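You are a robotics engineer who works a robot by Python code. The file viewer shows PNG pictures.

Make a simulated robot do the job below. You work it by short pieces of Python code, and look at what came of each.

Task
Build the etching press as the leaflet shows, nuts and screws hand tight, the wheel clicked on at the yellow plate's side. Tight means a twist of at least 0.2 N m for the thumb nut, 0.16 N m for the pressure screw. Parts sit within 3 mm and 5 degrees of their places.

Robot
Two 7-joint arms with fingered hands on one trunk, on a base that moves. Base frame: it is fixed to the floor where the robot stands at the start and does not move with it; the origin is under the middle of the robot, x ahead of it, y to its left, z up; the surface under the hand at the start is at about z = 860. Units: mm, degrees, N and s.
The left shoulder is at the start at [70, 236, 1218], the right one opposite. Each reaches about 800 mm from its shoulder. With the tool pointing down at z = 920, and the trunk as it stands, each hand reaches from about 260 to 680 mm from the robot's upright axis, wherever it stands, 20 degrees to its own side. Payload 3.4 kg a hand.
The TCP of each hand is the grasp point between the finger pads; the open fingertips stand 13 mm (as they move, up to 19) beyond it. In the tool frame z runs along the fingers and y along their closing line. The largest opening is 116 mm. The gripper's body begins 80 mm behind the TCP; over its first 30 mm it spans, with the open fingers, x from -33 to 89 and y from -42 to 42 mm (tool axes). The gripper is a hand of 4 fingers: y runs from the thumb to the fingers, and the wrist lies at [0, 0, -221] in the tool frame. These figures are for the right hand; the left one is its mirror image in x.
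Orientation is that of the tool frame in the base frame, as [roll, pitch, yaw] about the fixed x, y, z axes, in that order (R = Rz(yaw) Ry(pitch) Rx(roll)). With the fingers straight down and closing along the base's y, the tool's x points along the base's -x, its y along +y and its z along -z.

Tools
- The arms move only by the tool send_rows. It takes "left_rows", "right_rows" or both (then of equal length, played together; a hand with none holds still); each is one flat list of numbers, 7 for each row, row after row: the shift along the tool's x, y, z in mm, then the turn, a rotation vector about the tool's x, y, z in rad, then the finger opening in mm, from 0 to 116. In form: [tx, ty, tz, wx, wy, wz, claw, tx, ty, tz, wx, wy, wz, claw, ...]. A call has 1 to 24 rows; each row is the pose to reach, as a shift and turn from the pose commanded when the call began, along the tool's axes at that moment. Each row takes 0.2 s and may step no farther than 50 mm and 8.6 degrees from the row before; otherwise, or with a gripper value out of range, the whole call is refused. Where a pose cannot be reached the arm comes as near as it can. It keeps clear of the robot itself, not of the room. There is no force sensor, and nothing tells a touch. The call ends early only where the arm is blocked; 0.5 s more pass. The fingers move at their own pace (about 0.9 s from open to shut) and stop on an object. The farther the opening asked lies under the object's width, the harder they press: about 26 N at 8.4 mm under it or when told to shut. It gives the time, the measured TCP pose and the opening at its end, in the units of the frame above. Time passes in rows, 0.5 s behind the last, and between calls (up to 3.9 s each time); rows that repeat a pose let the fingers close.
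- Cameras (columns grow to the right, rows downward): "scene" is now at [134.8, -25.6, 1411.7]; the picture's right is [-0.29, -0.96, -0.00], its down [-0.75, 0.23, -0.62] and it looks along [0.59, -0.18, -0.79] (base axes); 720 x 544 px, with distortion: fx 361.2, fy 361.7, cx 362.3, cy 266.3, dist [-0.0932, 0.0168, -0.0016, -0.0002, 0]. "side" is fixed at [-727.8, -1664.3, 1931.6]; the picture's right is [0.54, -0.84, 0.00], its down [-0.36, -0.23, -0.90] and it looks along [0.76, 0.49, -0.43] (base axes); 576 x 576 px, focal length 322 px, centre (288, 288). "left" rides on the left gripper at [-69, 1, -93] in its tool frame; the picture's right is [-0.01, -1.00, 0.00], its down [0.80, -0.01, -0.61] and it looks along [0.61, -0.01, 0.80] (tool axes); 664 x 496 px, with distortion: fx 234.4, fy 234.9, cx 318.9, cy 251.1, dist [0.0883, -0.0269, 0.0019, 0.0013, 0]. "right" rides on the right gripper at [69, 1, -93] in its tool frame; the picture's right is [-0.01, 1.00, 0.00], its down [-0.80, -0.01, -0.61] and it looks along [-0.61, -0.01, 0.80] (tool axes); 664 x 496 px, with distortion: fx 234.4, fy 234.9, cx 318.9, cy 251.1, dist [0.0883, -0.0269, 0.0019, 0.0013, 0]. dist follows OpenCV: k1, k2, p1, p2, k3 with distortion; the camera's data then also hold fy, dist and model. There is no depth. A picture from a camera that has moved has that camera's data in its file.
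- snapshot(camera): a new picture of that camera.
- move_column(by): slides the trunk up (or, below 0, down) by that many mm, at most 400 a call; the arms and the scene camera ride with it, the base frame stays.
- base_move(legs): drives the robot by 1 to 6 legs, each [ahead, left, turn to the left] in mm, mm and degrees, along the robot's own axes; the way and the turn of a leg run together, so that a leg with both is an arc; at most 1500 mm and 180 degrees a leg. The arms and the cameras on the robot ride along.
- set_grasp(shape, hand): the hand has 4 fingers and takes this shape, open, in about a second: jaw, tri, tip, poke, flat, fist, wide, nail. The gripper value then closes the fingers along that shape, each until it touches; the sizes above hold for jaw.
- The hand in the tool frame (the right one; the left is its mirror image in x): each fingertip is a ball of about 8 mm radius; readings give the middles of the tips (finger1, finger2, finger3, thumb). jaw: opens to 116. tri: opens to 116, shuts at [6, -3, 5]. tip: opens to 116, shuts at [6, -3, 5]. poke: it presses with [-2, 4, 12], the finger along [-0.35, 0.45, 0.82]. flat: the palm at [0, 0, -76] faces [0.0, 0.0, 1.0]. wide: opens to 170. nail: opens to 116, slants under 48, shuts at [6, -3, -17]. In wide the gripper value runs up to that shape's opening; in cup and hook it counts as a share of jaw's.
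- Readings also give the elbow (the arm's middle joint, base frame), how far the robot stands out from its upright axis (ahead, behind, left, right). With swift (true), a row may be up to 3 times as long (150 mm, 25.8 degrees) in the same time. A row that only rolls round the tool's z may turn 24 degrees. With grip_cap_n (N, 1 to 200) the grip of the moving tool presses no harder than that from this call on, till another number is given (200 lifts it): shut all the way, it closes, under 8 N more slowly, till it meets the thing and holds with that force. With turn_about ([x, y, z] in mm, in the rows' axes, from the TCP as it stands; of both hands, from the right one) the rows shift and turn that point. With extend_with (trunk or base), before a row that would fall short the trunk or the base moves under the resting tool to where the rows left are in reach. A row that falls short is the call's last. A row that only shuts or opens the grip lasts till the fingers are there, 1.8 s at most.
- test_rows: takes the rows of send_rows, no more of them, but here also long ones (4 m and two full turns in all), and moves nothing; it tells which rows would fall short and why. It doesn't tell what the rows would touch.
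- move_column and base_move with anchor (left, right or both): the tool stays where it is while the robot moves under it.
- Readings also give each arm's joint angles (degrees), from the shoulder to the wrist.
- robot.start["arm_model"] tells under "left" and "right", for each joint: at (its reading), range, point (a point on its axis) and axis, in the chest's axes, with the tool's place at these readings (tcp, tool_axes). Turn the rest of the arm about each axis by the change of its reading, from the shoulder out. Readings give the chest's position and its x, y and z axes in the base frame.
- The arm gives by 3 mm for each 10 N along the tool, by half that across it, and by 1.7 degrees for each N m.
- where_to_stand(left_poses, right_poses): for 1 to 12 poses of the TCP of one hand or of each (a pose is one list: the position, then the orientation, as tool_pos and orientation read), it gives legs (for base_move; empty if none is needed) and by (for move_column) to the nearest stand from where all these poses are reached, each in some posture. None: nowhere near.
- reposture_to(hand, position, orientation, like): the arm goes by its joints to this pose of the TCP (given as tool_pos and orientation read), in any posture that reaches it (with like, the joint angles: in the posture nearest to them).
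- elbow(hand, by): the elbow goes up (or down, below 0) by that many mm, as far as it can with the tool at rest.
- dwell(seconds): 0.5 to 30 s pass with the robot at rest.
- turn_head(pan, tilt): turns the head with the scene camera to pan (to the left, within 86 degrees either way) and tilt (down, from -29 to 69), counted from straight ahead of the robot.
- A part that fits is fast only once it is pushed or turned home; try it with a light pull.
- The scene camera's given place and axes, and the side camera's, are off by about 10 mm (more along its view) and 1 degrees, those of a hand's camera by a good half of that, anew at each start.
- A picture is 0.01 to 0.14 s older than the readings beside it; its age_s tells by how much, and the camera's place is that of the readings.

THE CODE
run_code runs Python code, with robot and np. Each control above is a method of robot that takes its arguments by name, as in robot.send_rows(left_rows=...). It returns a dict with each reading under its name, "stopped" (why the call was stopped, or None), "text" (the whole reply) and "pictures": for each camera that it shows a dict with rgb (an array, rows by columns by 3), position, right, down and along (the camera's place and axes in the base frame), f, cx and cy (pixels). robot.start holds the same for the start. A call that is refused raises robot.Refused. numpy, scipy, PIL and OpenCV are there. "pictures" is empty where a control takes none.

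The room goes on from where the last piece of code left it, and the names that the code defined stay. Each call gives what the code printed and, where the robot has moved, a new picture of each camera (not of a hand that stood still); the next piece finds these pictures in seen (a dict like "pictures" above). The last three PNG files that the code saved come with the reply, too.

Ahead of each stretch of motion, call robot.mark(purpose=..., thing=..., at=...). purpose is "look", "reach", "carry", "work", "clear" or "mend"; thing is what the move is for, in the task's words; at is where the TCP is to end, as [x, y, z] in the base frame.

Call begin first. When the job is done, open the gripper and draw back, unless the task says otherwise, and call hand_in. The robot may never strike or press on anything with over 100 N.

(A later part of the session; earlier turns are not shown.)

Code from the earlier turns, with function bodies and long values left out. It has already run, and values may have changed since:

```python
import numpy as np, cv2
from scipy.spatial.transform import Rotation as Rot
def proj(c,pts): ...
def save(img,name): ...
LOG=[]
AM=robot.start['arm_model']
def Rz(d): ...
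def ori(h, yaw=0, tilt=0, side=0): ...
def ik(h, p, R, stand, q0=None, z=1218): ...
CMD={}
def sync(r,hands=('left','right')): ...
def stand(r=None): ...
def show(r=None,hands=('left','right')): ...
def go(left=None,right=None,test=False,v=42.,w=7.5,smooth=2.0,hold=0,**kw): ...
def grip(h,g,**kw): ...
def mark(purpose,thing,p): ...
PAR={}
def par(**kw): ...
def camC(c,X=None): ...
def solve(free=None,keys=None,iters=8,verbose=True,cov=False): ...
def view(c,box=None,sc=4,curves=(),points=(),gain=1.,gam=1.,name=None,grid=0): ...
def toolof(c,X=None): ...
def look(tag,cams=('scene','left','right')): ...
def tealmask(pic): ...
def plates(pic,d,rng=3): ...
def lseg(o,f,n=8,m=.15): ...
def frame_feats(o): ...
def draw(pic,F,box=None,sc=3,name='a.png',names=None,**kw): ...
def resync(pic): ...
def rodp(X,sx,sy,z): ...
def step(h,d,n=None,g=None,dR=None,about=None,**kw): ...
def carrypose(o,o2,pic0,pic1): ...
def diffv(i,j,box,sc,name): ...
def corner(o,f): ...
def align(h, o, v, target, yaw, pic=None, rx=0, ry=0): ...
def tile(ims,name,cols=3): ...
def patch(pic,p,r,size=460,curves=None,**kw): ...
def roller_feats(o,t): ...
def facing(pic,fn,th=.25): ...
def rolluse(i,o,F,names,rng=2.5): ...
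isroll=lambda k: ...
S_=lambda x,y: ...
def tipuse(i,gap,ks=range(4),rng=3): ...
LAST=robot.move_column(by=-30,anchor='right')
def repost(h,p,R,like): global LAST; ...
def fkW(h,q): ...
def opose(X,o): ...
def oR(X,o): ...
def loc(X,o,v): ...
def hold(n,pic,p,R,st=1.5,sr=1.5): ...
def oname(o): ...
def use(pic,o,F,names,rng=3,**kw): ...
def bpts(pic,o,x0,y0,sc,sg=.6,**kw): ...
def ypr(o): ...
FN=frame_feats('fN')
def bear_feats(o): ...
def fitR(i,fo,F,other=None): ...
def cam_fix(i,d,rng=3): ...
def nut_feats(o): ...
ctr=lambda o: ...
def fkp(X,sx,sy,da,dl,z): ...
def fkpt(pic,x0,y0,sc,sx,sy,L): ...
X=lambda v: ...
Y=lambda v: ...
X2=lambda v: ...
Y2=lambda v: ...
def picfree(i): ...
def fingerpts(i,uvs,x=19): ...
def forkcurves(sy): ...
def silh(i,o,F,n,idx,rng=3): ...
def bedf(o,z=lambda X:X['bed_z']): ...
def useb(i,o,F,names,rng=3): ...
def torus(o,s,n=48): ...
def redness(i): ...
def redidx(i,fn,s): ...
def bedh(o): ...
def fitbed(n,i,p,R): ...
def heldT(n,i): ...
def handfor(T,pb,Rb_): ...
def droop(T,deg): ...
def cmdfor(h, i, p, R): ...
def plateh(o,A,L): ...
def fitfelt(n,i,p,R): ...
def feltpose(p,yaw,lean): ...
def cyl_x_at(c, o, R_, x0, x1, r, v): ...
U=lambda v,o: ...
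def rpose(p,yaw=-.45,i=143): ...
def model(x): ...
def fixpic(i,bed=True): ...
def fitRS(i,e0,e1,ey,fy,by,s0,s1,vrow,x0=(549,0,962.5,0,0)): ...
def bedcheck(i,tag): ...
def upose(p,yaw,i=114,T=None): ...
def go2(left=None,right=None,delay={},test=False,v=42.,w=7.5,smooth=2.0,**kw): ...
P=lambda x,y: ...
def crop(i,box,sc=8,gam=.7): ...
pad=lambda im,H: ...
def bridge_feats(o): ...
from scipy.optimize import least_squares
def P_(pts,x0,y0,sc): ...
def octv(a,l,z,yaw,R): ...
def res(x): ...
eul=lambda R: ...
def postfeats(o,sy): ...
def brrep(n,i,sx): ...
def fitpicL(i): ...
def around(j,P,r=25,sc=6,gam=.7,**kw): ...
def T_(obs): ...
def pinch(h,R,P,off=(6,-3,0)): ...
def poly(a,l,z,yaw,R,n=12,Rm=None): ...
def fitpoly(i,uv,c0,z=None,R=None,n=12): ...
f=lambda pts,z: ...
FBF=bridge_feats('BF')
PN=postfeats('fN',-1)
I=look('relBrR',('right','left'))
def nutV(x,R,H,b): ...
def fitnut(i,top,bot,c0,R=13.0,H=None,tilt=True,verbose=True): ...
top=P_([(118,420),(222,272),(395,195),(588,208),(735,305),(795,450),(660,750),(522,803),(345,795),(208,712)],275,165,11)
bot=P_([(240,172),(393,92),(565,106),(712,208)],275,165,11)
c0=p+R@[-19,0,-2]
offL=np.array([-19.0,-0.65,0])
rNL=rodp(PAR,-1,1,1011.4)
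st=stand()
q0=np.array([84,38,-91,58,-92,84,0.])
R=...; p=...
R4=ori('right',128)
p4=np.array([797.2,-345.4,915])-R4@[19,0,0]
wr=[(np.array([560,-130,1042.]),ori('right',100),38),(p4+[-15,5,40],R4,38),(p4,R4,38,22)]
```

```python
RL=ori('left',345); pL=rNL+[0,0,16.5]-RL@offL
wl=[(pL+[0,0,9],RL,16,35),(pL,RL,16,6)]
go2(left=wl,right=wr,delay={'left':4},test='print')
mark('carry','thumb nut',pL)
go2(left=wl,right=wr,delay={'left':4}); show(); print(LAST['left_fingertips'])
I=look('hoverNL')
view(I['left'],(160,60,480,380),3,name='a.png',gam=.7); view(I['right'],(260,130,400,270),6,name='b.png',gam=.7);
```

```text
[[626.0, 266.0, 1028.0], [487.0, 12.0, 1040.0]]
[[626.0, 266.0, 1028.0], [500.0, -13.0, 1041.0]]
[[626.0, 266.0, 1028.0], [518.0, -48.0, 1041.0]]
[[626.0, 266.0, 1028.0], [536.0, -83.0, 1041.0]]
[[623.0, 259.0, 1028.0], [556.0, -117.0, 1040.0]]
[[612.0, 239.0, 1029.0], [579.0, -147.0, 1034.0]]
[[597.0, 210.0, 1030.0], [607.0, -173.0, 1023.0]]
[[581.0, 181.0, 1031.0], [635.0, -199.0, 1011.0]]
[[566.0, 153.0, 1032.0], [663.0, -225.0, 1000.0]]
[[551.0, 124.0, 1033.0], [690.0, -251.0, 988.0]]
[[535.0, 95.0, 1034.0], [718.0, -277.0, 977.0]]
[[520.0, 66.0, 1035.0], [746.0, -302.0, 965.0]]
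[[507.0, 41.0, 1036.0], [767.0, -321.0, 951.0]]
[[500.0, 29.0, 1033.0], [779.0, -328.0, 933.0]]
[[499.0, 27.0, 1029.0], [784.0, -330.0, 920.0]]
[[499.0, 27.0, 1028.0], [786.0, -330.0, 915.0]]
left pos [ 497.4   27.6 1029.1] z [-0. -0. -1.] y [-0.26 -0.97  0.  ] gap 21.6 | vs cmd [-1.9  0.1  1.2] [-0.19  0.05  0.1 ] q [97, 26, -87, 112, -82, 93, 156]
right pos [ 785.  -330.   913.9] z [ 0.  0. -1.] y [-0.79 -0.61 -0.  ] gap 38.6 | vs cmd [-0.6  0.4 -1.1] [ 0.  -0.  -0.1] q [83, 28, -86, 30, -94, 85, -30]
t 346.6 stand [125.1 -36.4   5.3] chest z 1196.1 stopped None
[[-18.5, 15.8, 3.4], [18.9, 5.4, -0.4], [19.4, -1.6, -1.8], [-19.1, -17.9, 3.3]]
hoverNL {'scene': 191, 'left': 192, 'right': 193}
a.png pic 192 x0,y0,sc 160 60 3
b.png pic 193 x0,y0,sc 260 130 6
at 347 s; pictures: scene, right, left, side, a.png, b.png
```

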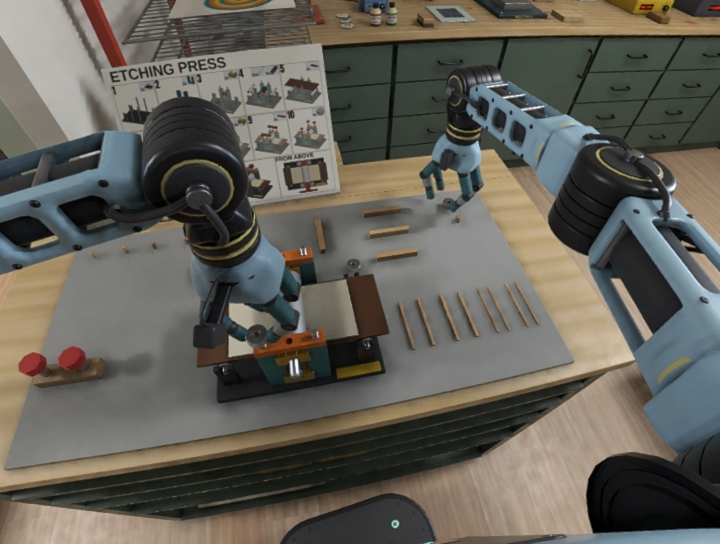

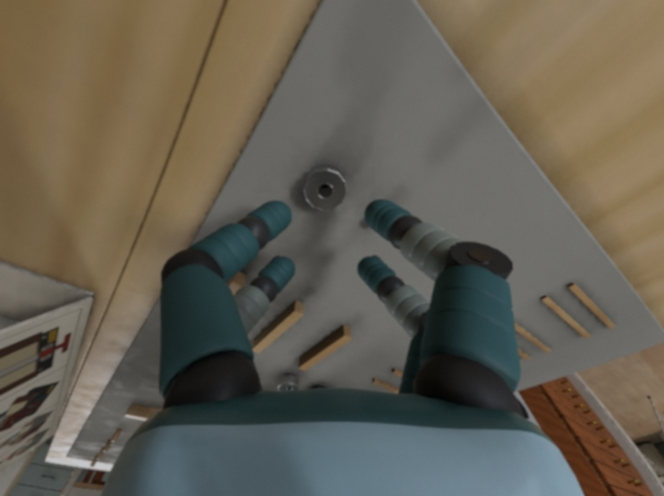

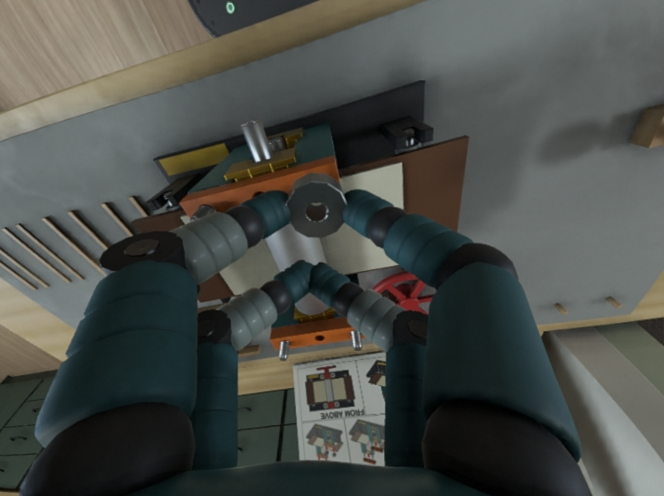

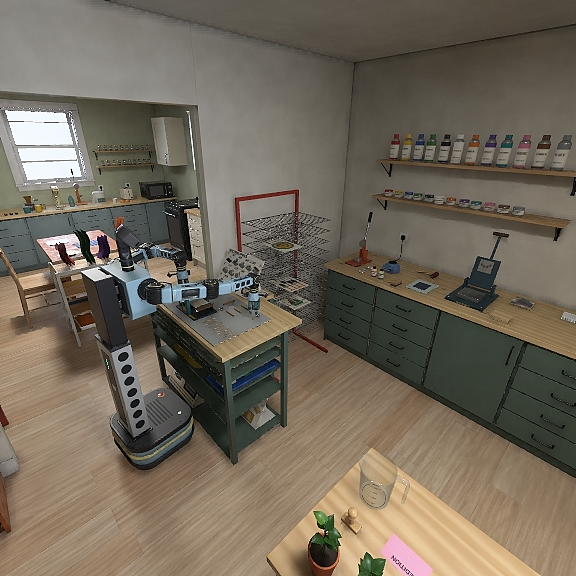

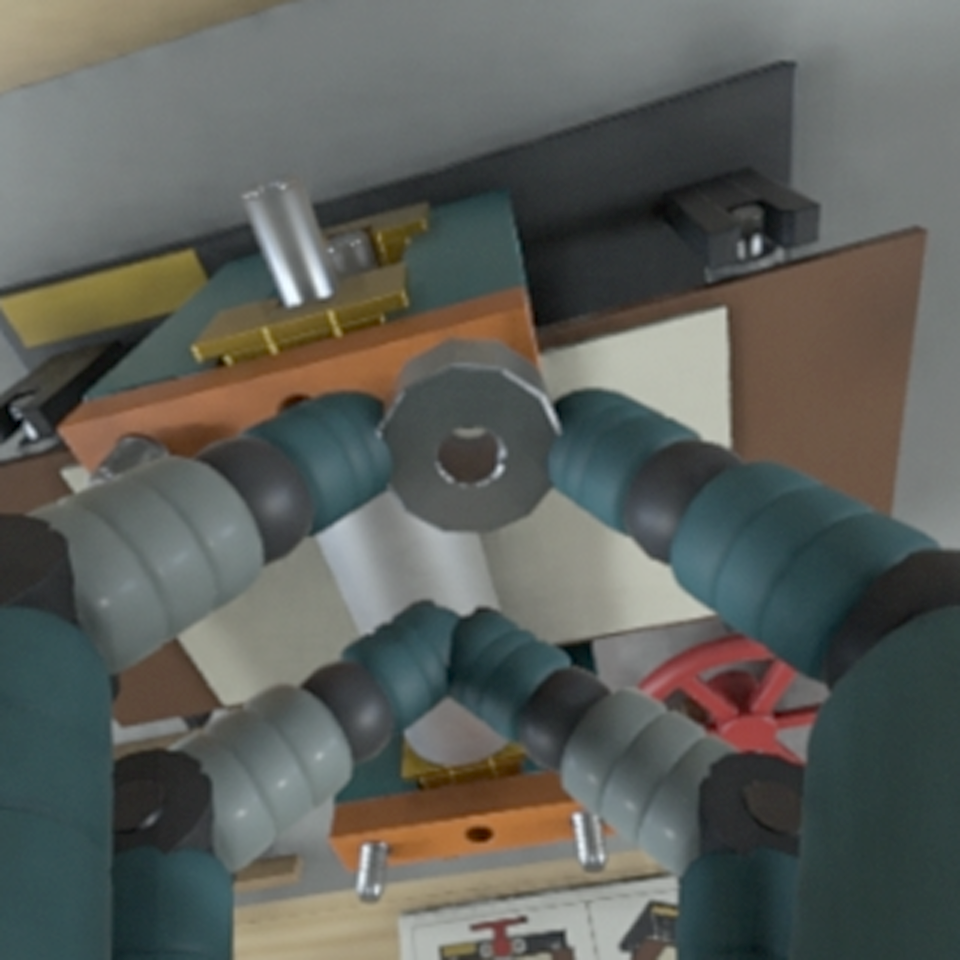

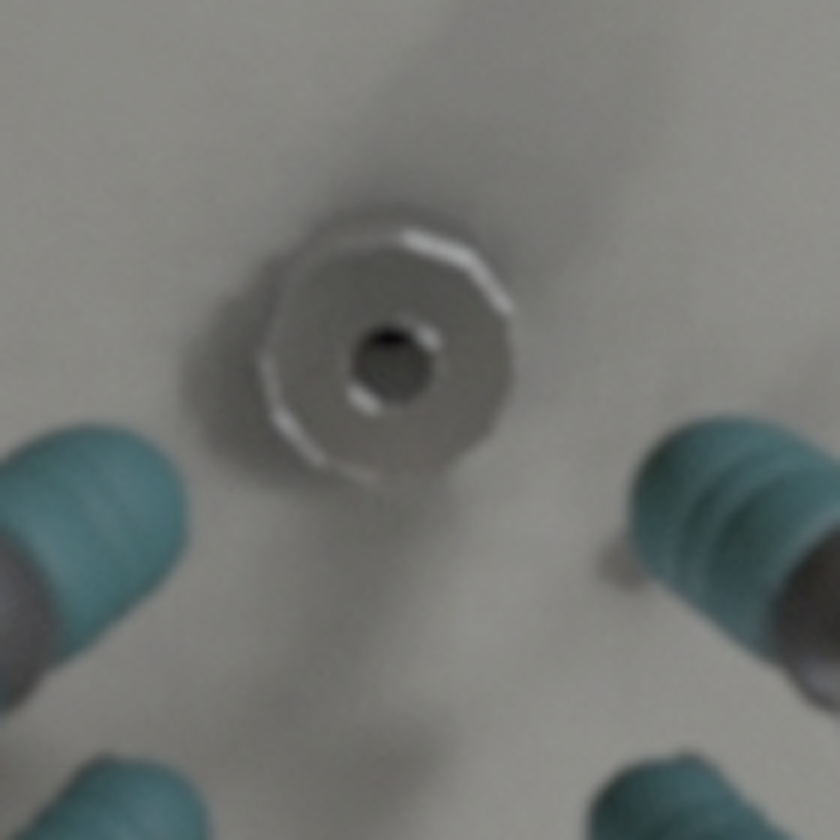

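```python
i=189
for rng in (3.5,2):
    use(i,'fN',PN,'vF vN',rng); use(i,'BF',FBF,'topp topm endM endP holeC',rng); plates(i,dict(yel='N',base='N'))
    solve(free=picfree(i))
par(BNr_a=(481.0,1),BNr_l=(0.8,1),BNr_z=(997.3,.3),BNr_yaw=(-0.2,.7))
FBN=bridge_feats('BNr')
for rng in (3,2):
    use(i,'BNr',FBN,'topp topm endP endM holeC',rng); solve(free=lambda k:k.startswith('BNr_'))
print({k:round(float(PAR[k]),2) for k in PAR if k.startswith('BNr_')}, toolof(LOG[i])[0])
def addbr(F,o):
    for sx,n in((1,'p'),(-1,'m')):
        for nm,y0,y1 in (('',-42,42),('L',22,42),('R',-42,-22),('Lh',0,42),('Rh',-42,0)):
            F['bot'+n+nm]=lseg(o,lambda X,sx=sx,y0=y0,y1=y1:([sx*X['br_T']/2,y0,-X['br_H']],[sx*X['br_T']/2,y1,-X['br_H']]),max(5,int((y1-y0)/5)),.03)
        for sy,m in((1,'P'),(-1,'M')):
            F['v'+n+m]=lseg(o,lambda X,sx=sx,sy=sy:([sx*X['br_T']/2,sy*X['br_L']/2,0],[sx*X['br_T']/2,sy*X['br_L']/2,-X['br_H']]),4,.15)
addbr(FBN,'BNr'); addbr(FBF,'BF')
def rodcurves():
    t=np.linspace(0,2*np.pi,25)
    return [rodp(PAR,sx,sy,1011.4)+np.c_[3.2*np.cos(t),3.2*np.sin(t),0*t] for sx in(1,-1) for sy in(1,-1)]
def ov(i,box,sc,sets,name='a.png',gam=.7,extra=()):
    cv=[F[n](PAR,camC(LOG[i])) for F,ns in sets for n in ns.split()]+rodcurves()+list(extra)
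    return view(i,box,sc,curves=cv,gam=gam,name=name)
ov(189,(290,70,380,260),4,[(FBN,'topp topm endP endM holeC')],'b.png')
ov(192,(160,90,400,380),4,[(FBN,'botm vmP vmM endP endM holeC'),(FN,'vONL vONR'),(FBF,'botm topp holeC')]);
```

```text
rms px 1.024 n 6
rms px 0.834 n 6
rms px 1.367 n 4
rms px 0.562 n 4
{'BNr_a': 481.33, 'BNr_l': 1.19, 'BNr_z': 997.35, 'BNr_yaw': 0.51} [ 481.2    19.68 1041.73]
b.png pic 189 x0,y0,sc 290 70 4
a.png pic 192 x0,y0,sc 160 90 4
at 347 s; pictures: b.png, a.png
```

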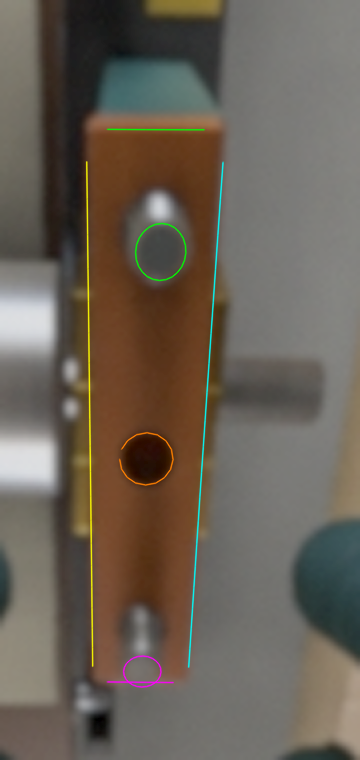

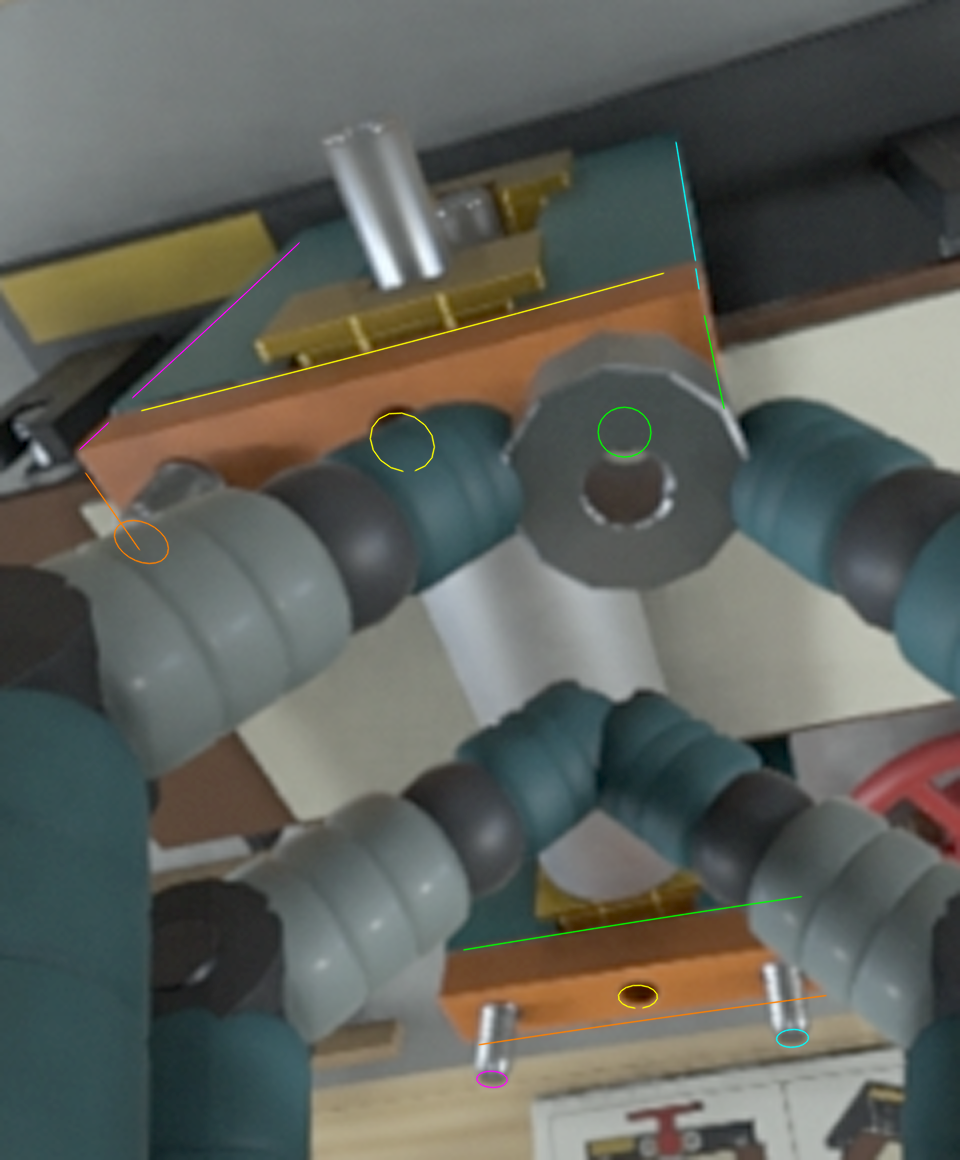

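```python
use(189,'BNr',FBN,'topPp topPm topCp topMp topMm endP endM holeC',1.8); solve(free=lambda k:k.startswith('BNr_')); print({k:round(float(PAR[k]),2) for k in PAR if k.startswith('BNr_')})
i=192
for rng in (3,2):
    use(i,'BNr',FBN,'botmL botmR vmP vmM',rng); use(i,'fN',FN,'vONL vONR',rng); use(i,'BF',FBF,'botmRh holeC topCp',rng); plates(i,dict(yel='NL',base='NL'))
    solve(free=picfree(i))
ov(192,(160,90,400,380),4,[(FBN,'botm vmP vmM endP endM holeC topm'),(FN,'vONL vONR'),(FBF,'botm topp holeC')]);
p,R=toolof(LOG[i]); print(p, Rot.from_matrix(R@CMD['left'][1].T).as_rotvec(degrees=True), 'nut bottom - rod', (p+R@[-19,-.6,12.8]-rNL).round(2))
save(np.hstack([view(190,(275,165,355,248),7,gam=.7),view(192,(275,165,355,248),7,gam=.7)]),'b.png')
```

```text
rms px 0.493 n 4
{'BNr_a': 481.39, 'BNr_l': 1.19, 'BNr_z': 997.36, 'BNr_yaw': 0.58}
rms px 0.994 n 6
rms px 0.659 n 6
a.png pic 192 x0,y0,sc 160 90 4
[ 497.98   27.64 1028.68] [-0.06  0.01  0.1 ] nut bottom - rod [-1.35  0.1   4.48]
at 347 s; pictures: a.png, b.png
```

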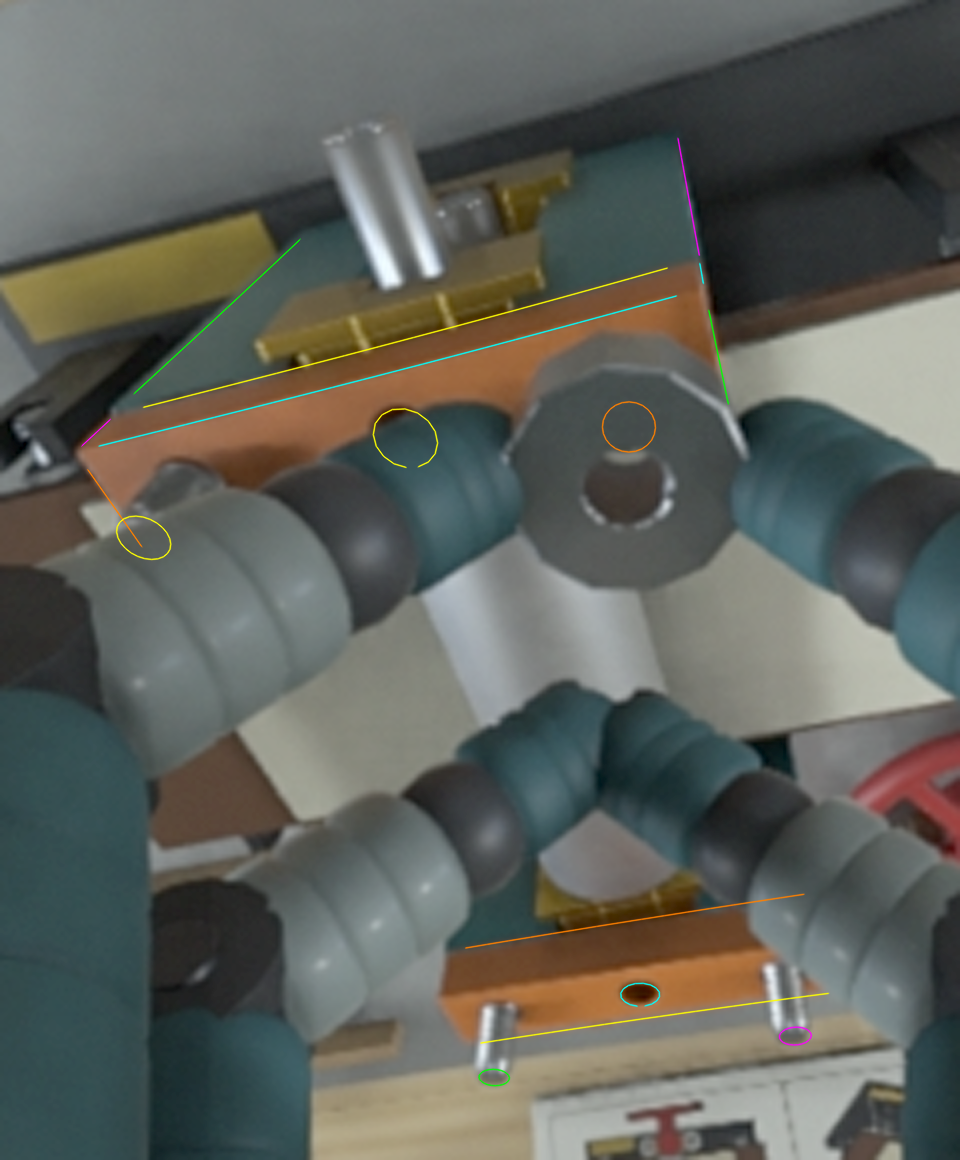

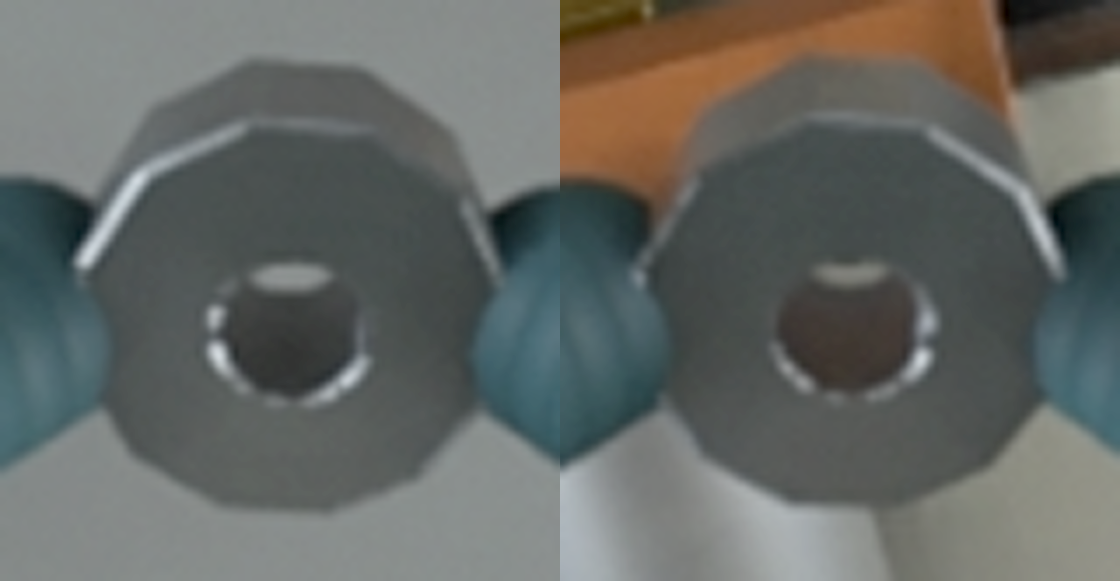

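```python
offL=np.array([-19.25,-0.6,0])
p=CMD['left'][0]+[1.5,-0.15,0]; R=CMD['left'][1]
mark('carry','thumb nut',p+[0,0,-6.5])
go(left=[(p+[0,0,-2],R,16,2.5),(p+[0,0,-6.5],R,16,2.5)],smooth=0.5); show(hands=('left',)); print(LAST['left_fingertips'])
def fit192(i):
    for rng in (3,2):
        use(i,'BNr',FBN,'botmL botmR vmP vmM',rng); use(i,'fN',FN,'vONL vONR',rng); use(i,'BF',FBF,'botmRh holeC topCp',rng); plates(i,dict(yel='NL',base='NL'))
        solve(free=picfree(i),verbose=False)
I=look('setNL',('left','scene')); i=I['left']; fit192(i)
p,R=toolof(LOG[i]); print(p,p-CMD['left'][0], Rot.from_matrix(R@CMD['left'][1].T).as_rotvec(degrees=True), 'nut bottom - rod', (p+R@(offL+[0,0,12.8])-rNL).round(2))
save(np.hstack([view(192,(275,165,355,248),7,gam=.7),view(i,(275,165,355,248),7,gam=.7)]),'b.png')
around(I['scene'],rNL,30,10,name='a.png');
```

```text
left pos [ 500.    28.5 1023.8] z [-0. -0. -1.] y [-0.26 -0.97  0.  ] gap 21.6 | vs cmd [-0.8  1.2  2.4] [-0.19  0.05  0.1 ] q [97, 26, -88, 111, -82, 92, 155]
t 348.0 stand [125.1 -36.4   5.3] chest z 1196.1 stopped None
[[-18.5, 15.8, 3.4], [18.9, 5.4, -0.4], [19.4, -1.6, -1.8], [-19.1, -17.9, 3.3]]
setNL {'left': 194, 'scene': 195}
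[ 499.47   28.13 1023.37] [-1.33  0.83  1.97] [-0.04  0.02  0.13] nut bottom - rod [-0.1   0.65 -0.83]
a.png pic 195 x0,y0,sc 230 310 10
at 348 s; pictures: scene, left, side, b.png, a.png
```

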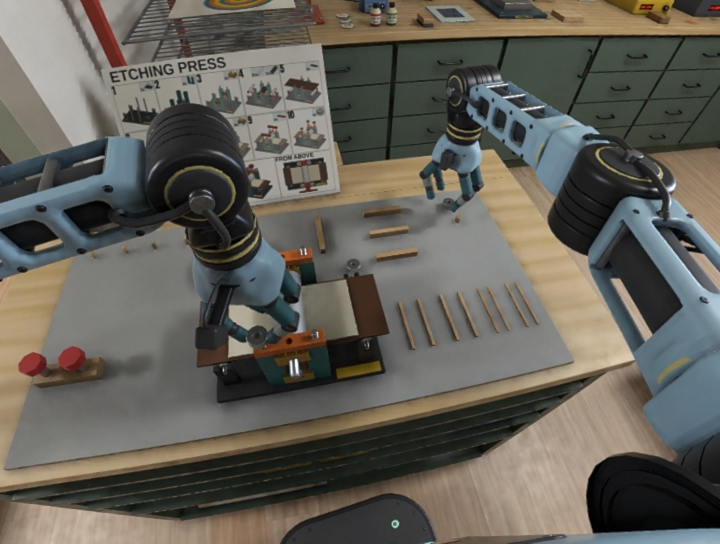

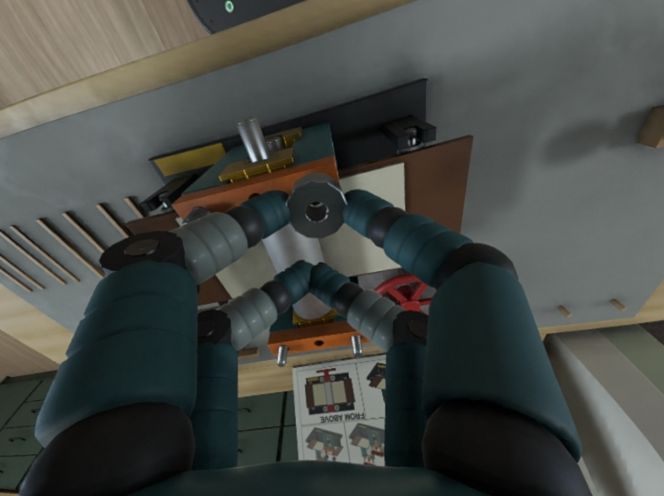

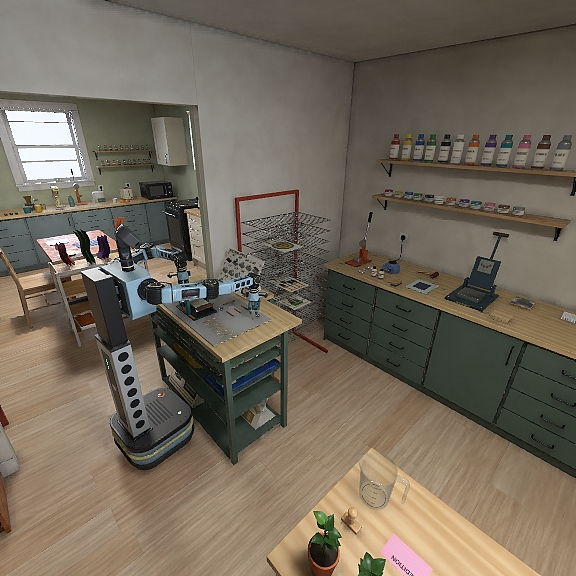

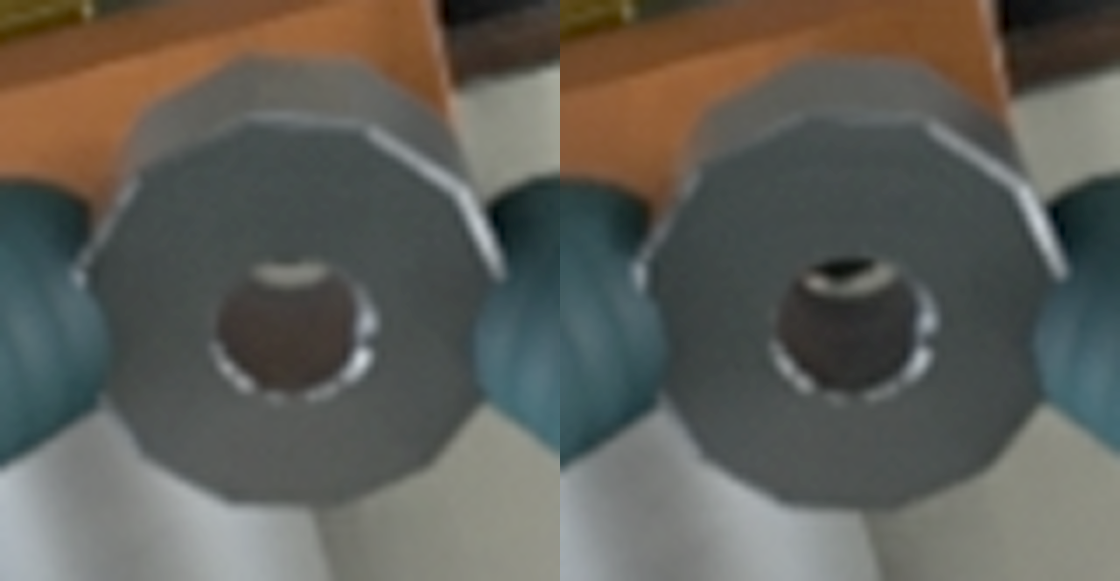

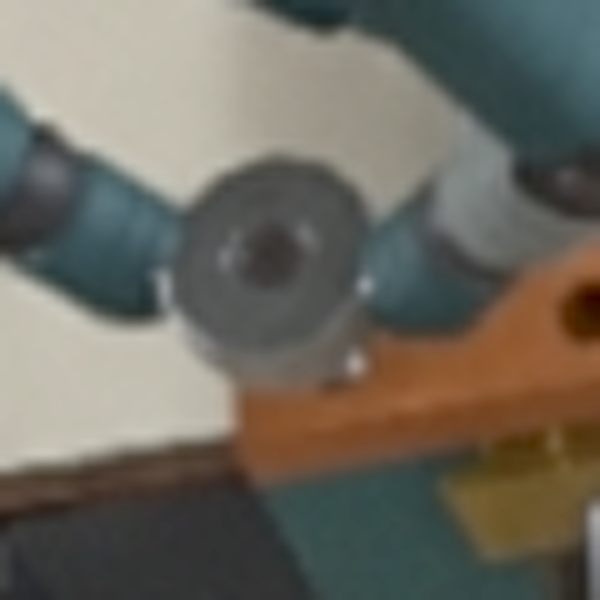

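```python
i=194; p,R=toolof(LOG[i]); t=np.linspace(0,2*np.pi,49); C_=np.c_[np.cos(t),np.sin(t),0*t]
cv=[p+R@(offL+[0,0,-1.25])+4.05*C_, p+R@(offL+[0,0,10.8])+4.05*C_, rNL+3.59*C_]
a=view(i,(300,195,332,227),25,gam=.6,curves=cv); b=view(i,(300,195,332,227),25,gam=.6)
save(np.hstack([a,b]),'a.png')
```

```text
at 348 s; pictures: a.png
```

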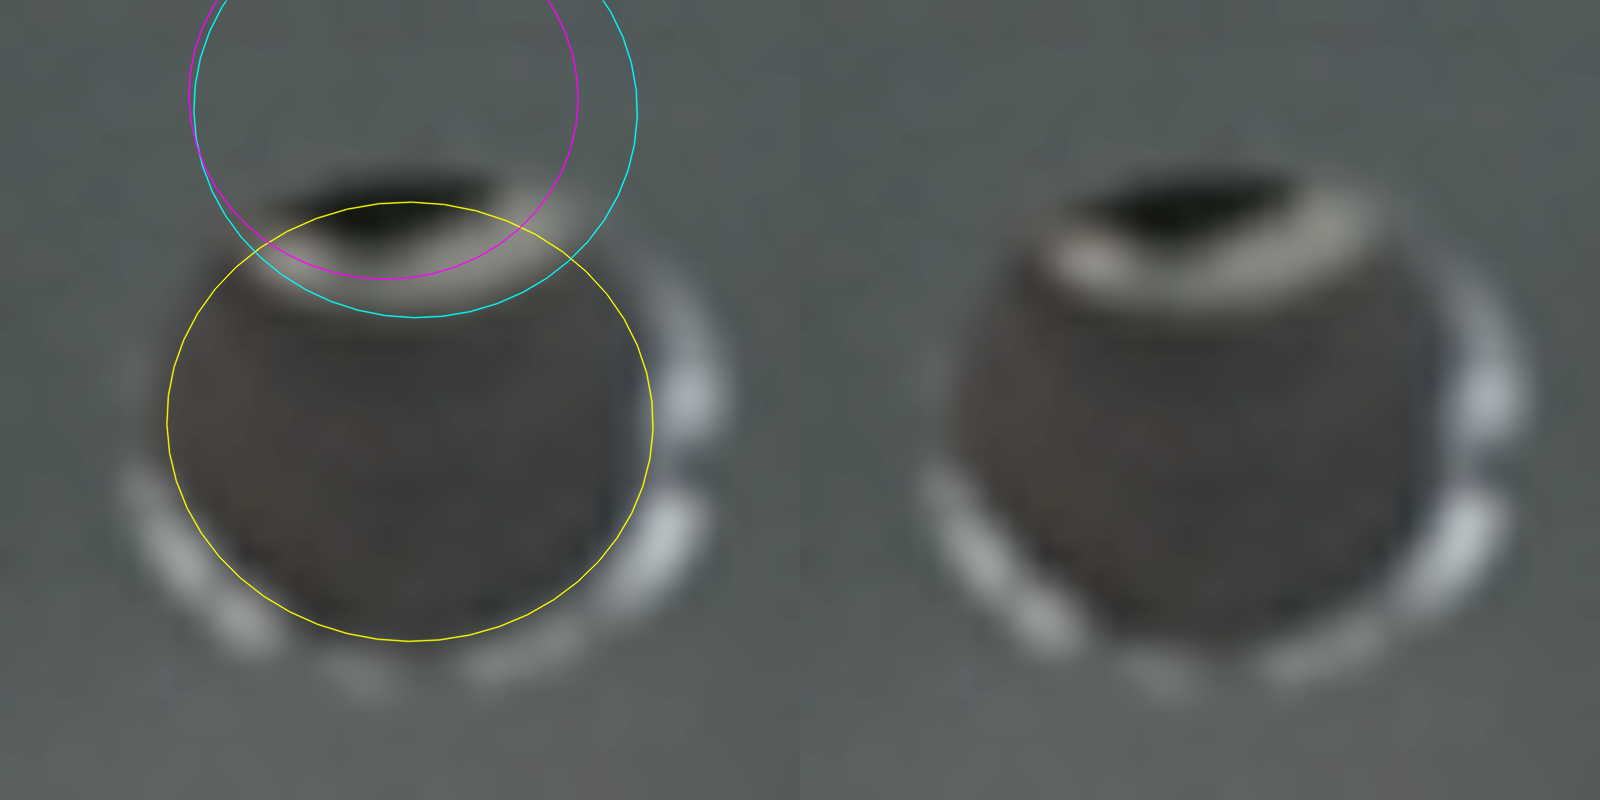

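```python
p=CMD['left'][0]+[0.0,-0.7,0]; R=CMD['left'][1]
go(left=[(p,R,16,1),(p+[0,0,-2.2],R,16,1.5)],smooth=0.5); show(hands=('left',)); print(LAST['left_fingertips'])
I=look('setNL2',('left',)); i=I['left']; fit192(i)
p,R=toolof(LOG[i]); print(p,p-CMD['left'][0], Rot.from_matrix(R@CMD['left'][1].T).as_rotvec(degrees=True), 'nut bottom - rod', (p+R@(offL+[0,0,12.8])-rNL).round(2))
save(np.hstack([view(194,(275,165,355,248),7,gam=.7),view(i,(275,165,355,248),7,gam=.7)]),'b.png')
```

```text
left pos [ 500.    27.9 1019.4] z [-0. -0. -1.] y [-0.26 -0.97  0.  ] gap 21.6 | vs cmd [-0.8  1.3  0.2] [-0.19  0.05  0.1 ] q [98, 26, -89, 111, -82, 91, 155]
t 349.1 stand [125.1 -36.4   5.3] chest z 1195.3 stopped None
[[-18.5, 15.8, 3.4], [18.9, 5.4, -0.4], [19.4, -1.6, -1.8], [-19.1, -17.9, 3.3]]
setNL2 {'left': 196}
[ 500.18   27.2  1020.78] [-0.62  0.6   1.58] [ 0.   -0.    0.13] nut bottom - rod [ 0.61 -0.28 -3.43]
at 349 s; pictures: scene, side, b.png
```

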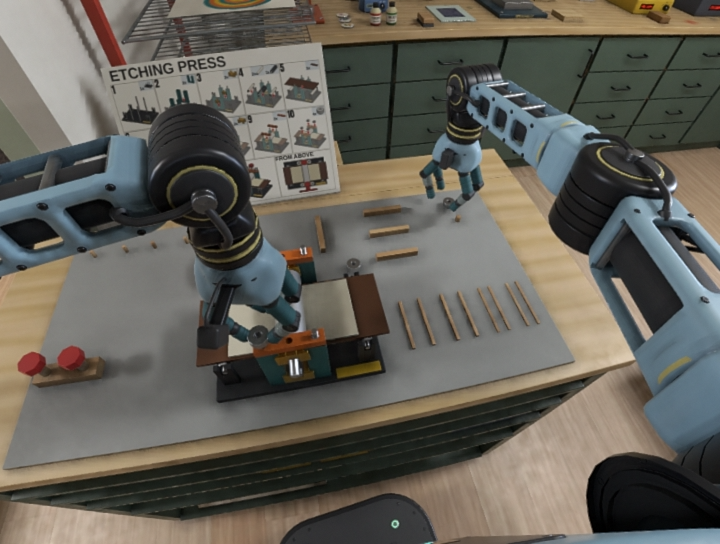

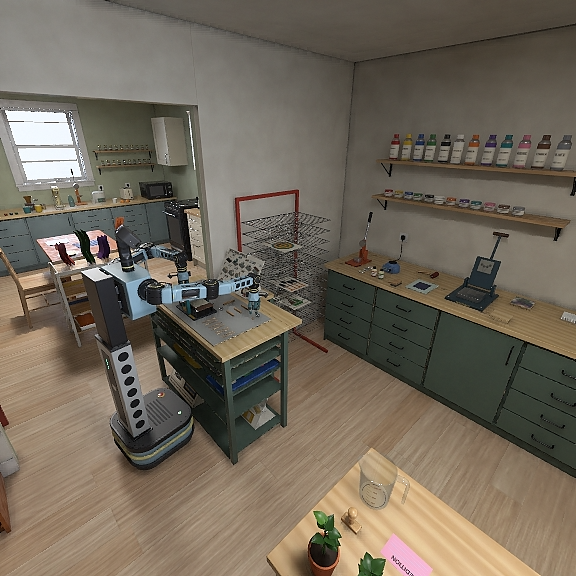

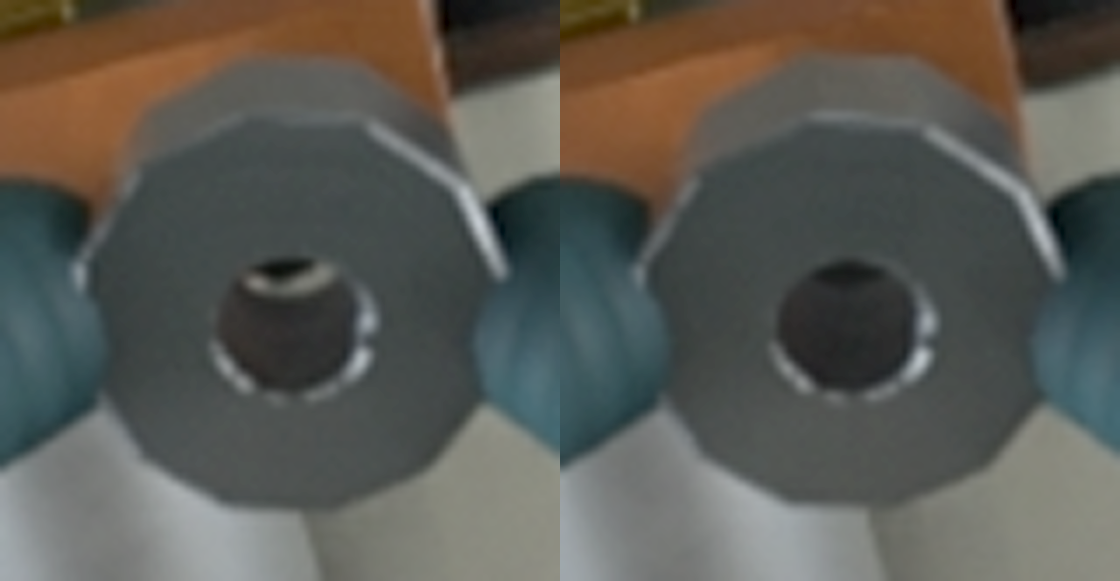

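```python
def turn(h,deg,dz,off,g=None,per=12.,zprof=None,gprof=None,pre=[],post=[],**kw):
    # deg>0: clockwise seen from above (about tool +z). dz>0: down. off: the axis in tool x,y
    global LAST
    p0,R0,g0=CMD[h]; g=g0 if g is None else g
    n=max(1,int(np.ceil(abs(deg)/per))); 
    if n>=5:
        n+=1; w=np.ones(n); w[0]=w[-1]=.5; s=np.cumsum(w)/w.sum()
    else: s=np.arange(1,n+1)/n
    rows=[list(r) for r in pre]
    for u in s: rows.append([0,0,dz*(u if zprof is None else zprof(u)),0,0,np.radians(deg*u),g if gprof is None else gprof(u)])
    for z_,g_ in post: rows.append([0,0,z_,0,0,np.radians(deg),g_])
    off=np.array([off[0],off[1],0.])
    r=robot.send_rows(**{h+'_rows':[float(x) for row in rows for x in row]},turn_about=[float(x) for x in off],**kw); LAST=r
    Rn=R0@Rot.from_rotvec([0,0,np.radians(deg)]).as_matrix()
    CMD[h]=[p0+R0@off+R0@[0,0,rows[-1][2]]-Rn@off,Rn,rows[-1][6]]
    if r['stopped']: print('STOPPED',r['stopped']); print(r['text']); sync(r,[h])
    return r
mark('work','thumb nut',rNL+[0,0,6]+Rz(195)@[19,0,0])
try:
    turn('left',150,3.0,offL,per=12,zprof=lambda u:min(1,.25*u+min(.75,2*u)))
except robot.Refused as e: print('refused',e)
show(hands=('left',)); print(LAST['left_fingertips'])
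I=look('turnNL1',('left','scene')); i=I['left']
view(i,(160,60,480,380),3,name='a.png',gam=.7);
```

```text
refused row 2 steps farther than a row can; nothing moved
left pos [ 500.    27.9 1019.4] z [-0. -0. -1.] y [-0.26 -0.97  0.  ] gap 21.6 | vs cmd [-0.8  1.3  0.2] [-0.19  0.05  0.1 ] q [98, 26, -89, 111, -82, 91, 155]
t 349.1 stand [125.1 -36.4   5.3] chest z 1195.3 stopped None
[[-18.5, 15.8, 3.4], [18.9, 5.4, -0.4], [19.4, -1.6, -1.8], [-19.1, -17.9, 3.3]]
turnNL1 {'left': 197, 'scene': 198}
a.png pic 197 x0,y0,sc 160 60 3
at 349 s; pictures: scene, side, a.png
```

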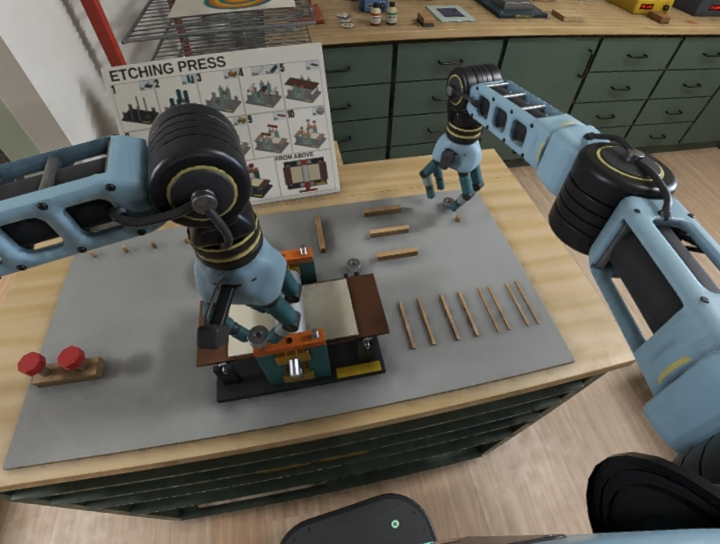

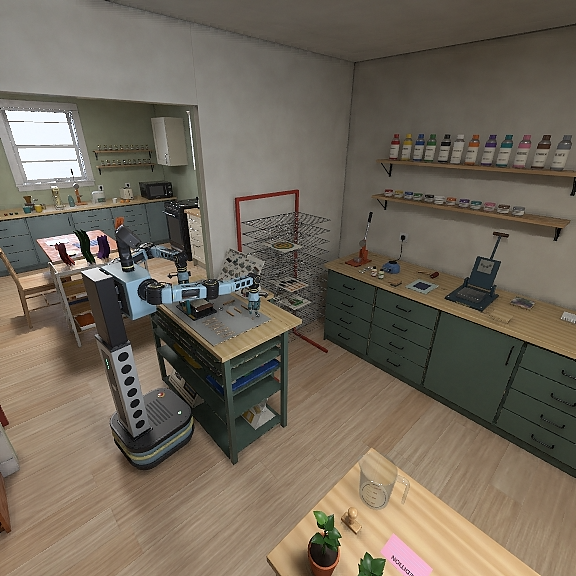

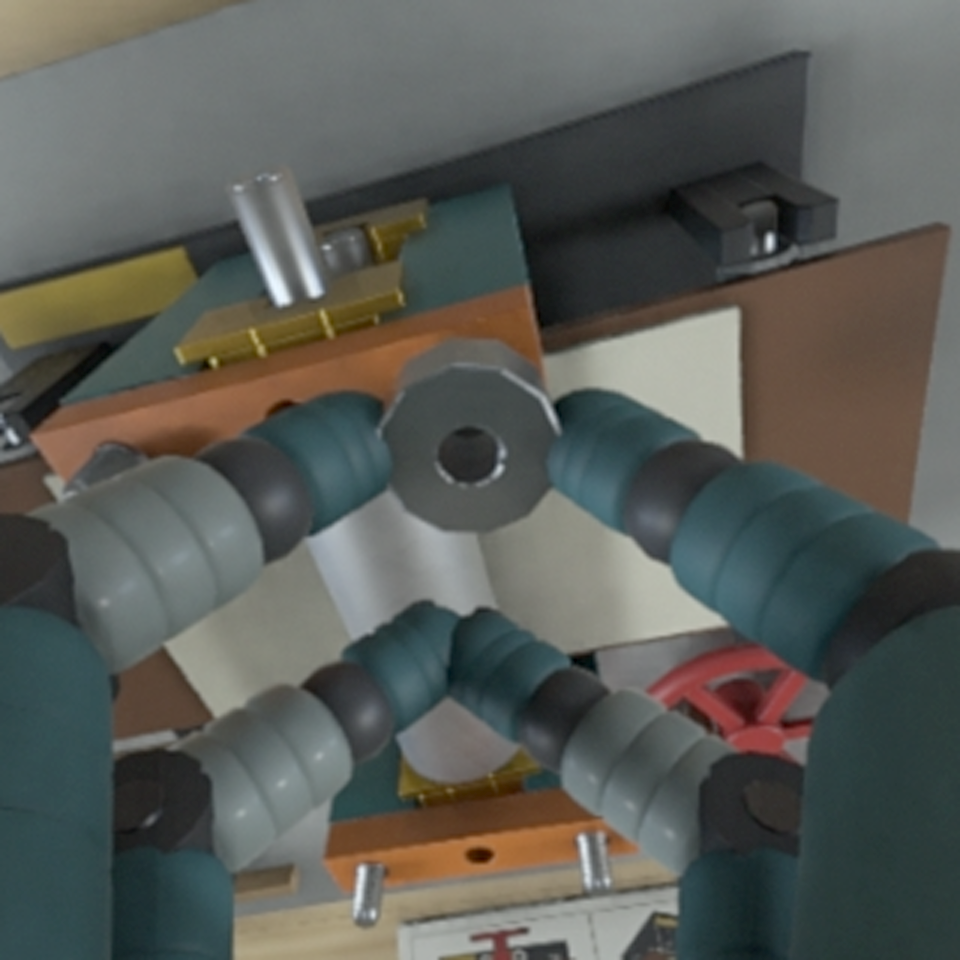

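```python
turn('left',150,3.0,offL,per=8.5,zprof=lambda u:min(1,.25*u+min(.75,2*u)))
show(hands=('left',)); print(LAST['left_fingertips'])
I=look('turnNL1',('left','scene')); i=I['left']
view(i,(160,60,480,380),3,name='a.png',gam=.7);
```

```text
left pos [ 463.    28.8 1018. ] z [-0.    0.01 -1.  ] y [-0.26  0.96  0.01] gap 21.6 | vs cmd [-0.6  1.   1.8] [0.29 0.08 0.2 ] q [92, 27, -83, 119, -85, 96, 12]
t 353.5 stand [125.1 -36.4   5.3] chest z 1195.3 stopped None
[[-18.5, 15.8, 3.4], [18.9, 5.4, -0.4], [19.4, -1.6, -1.8], [-17.9, -17.8, 3.1]]
turnNL1 {'left': 199, 'scene': 200}
a.png pic 199 x0,y0,sc 160 60 3
at 353 s; pictures: scene, left, side, a.png
```

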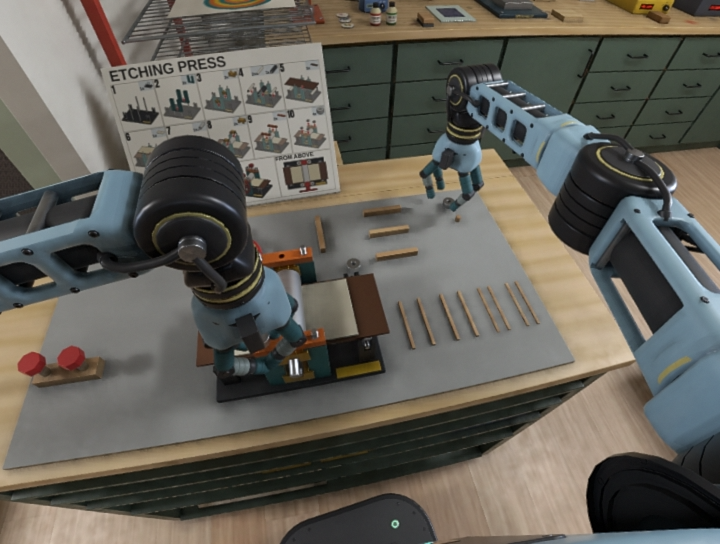

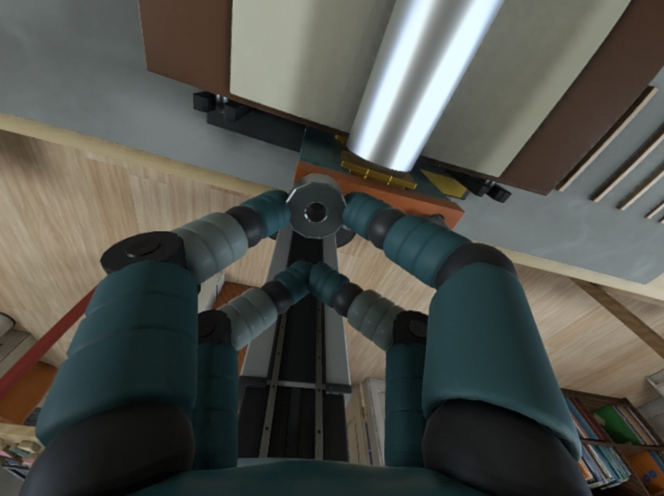

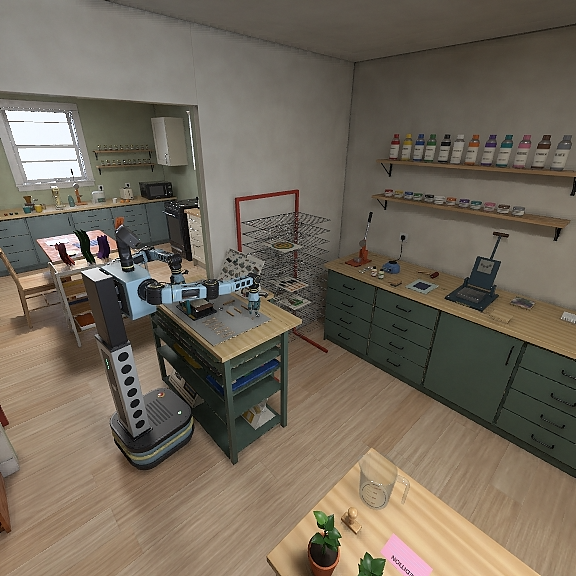

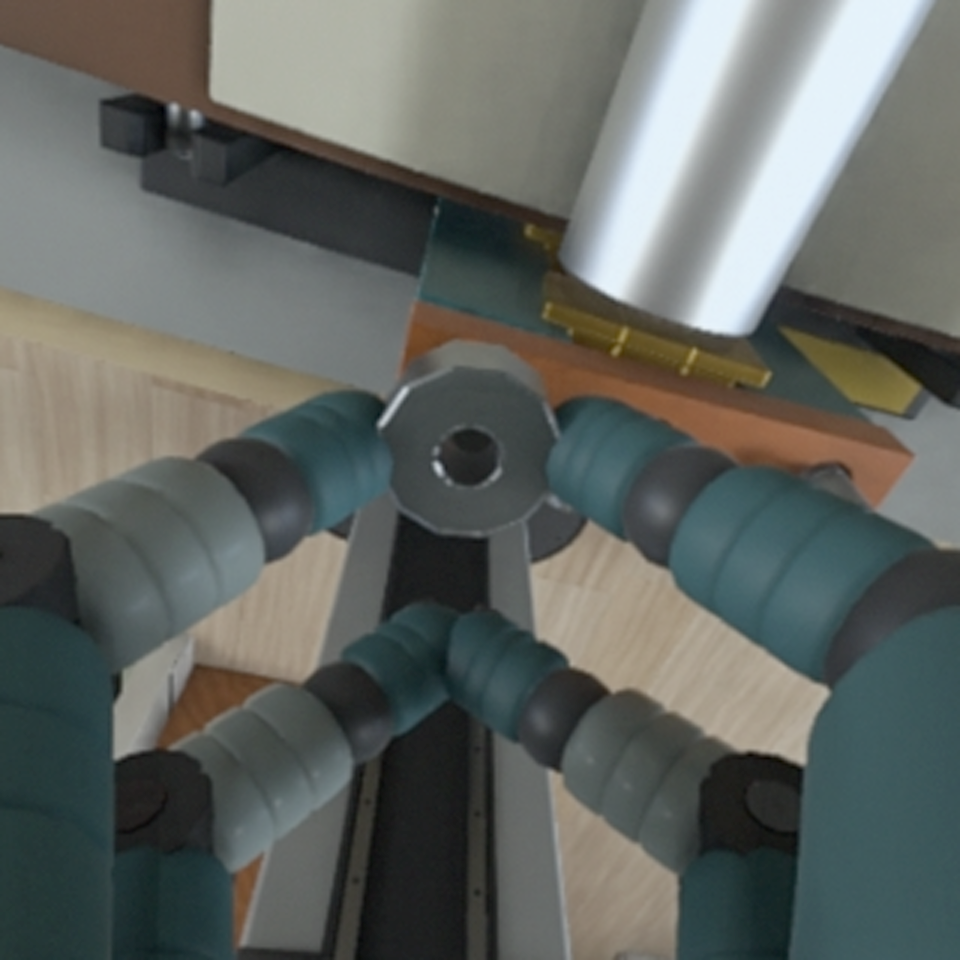

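```python
from matplotlib.path import Path as MPath
```

```text
Traceback (most recent call last):
  File "code242", line 1, in <module>
    from matplotlib.path import Path as MPath
ModuleNotFoundError: No module named 'matplotlib'
at 353 s; pictures: none, as the robot has not moved
```

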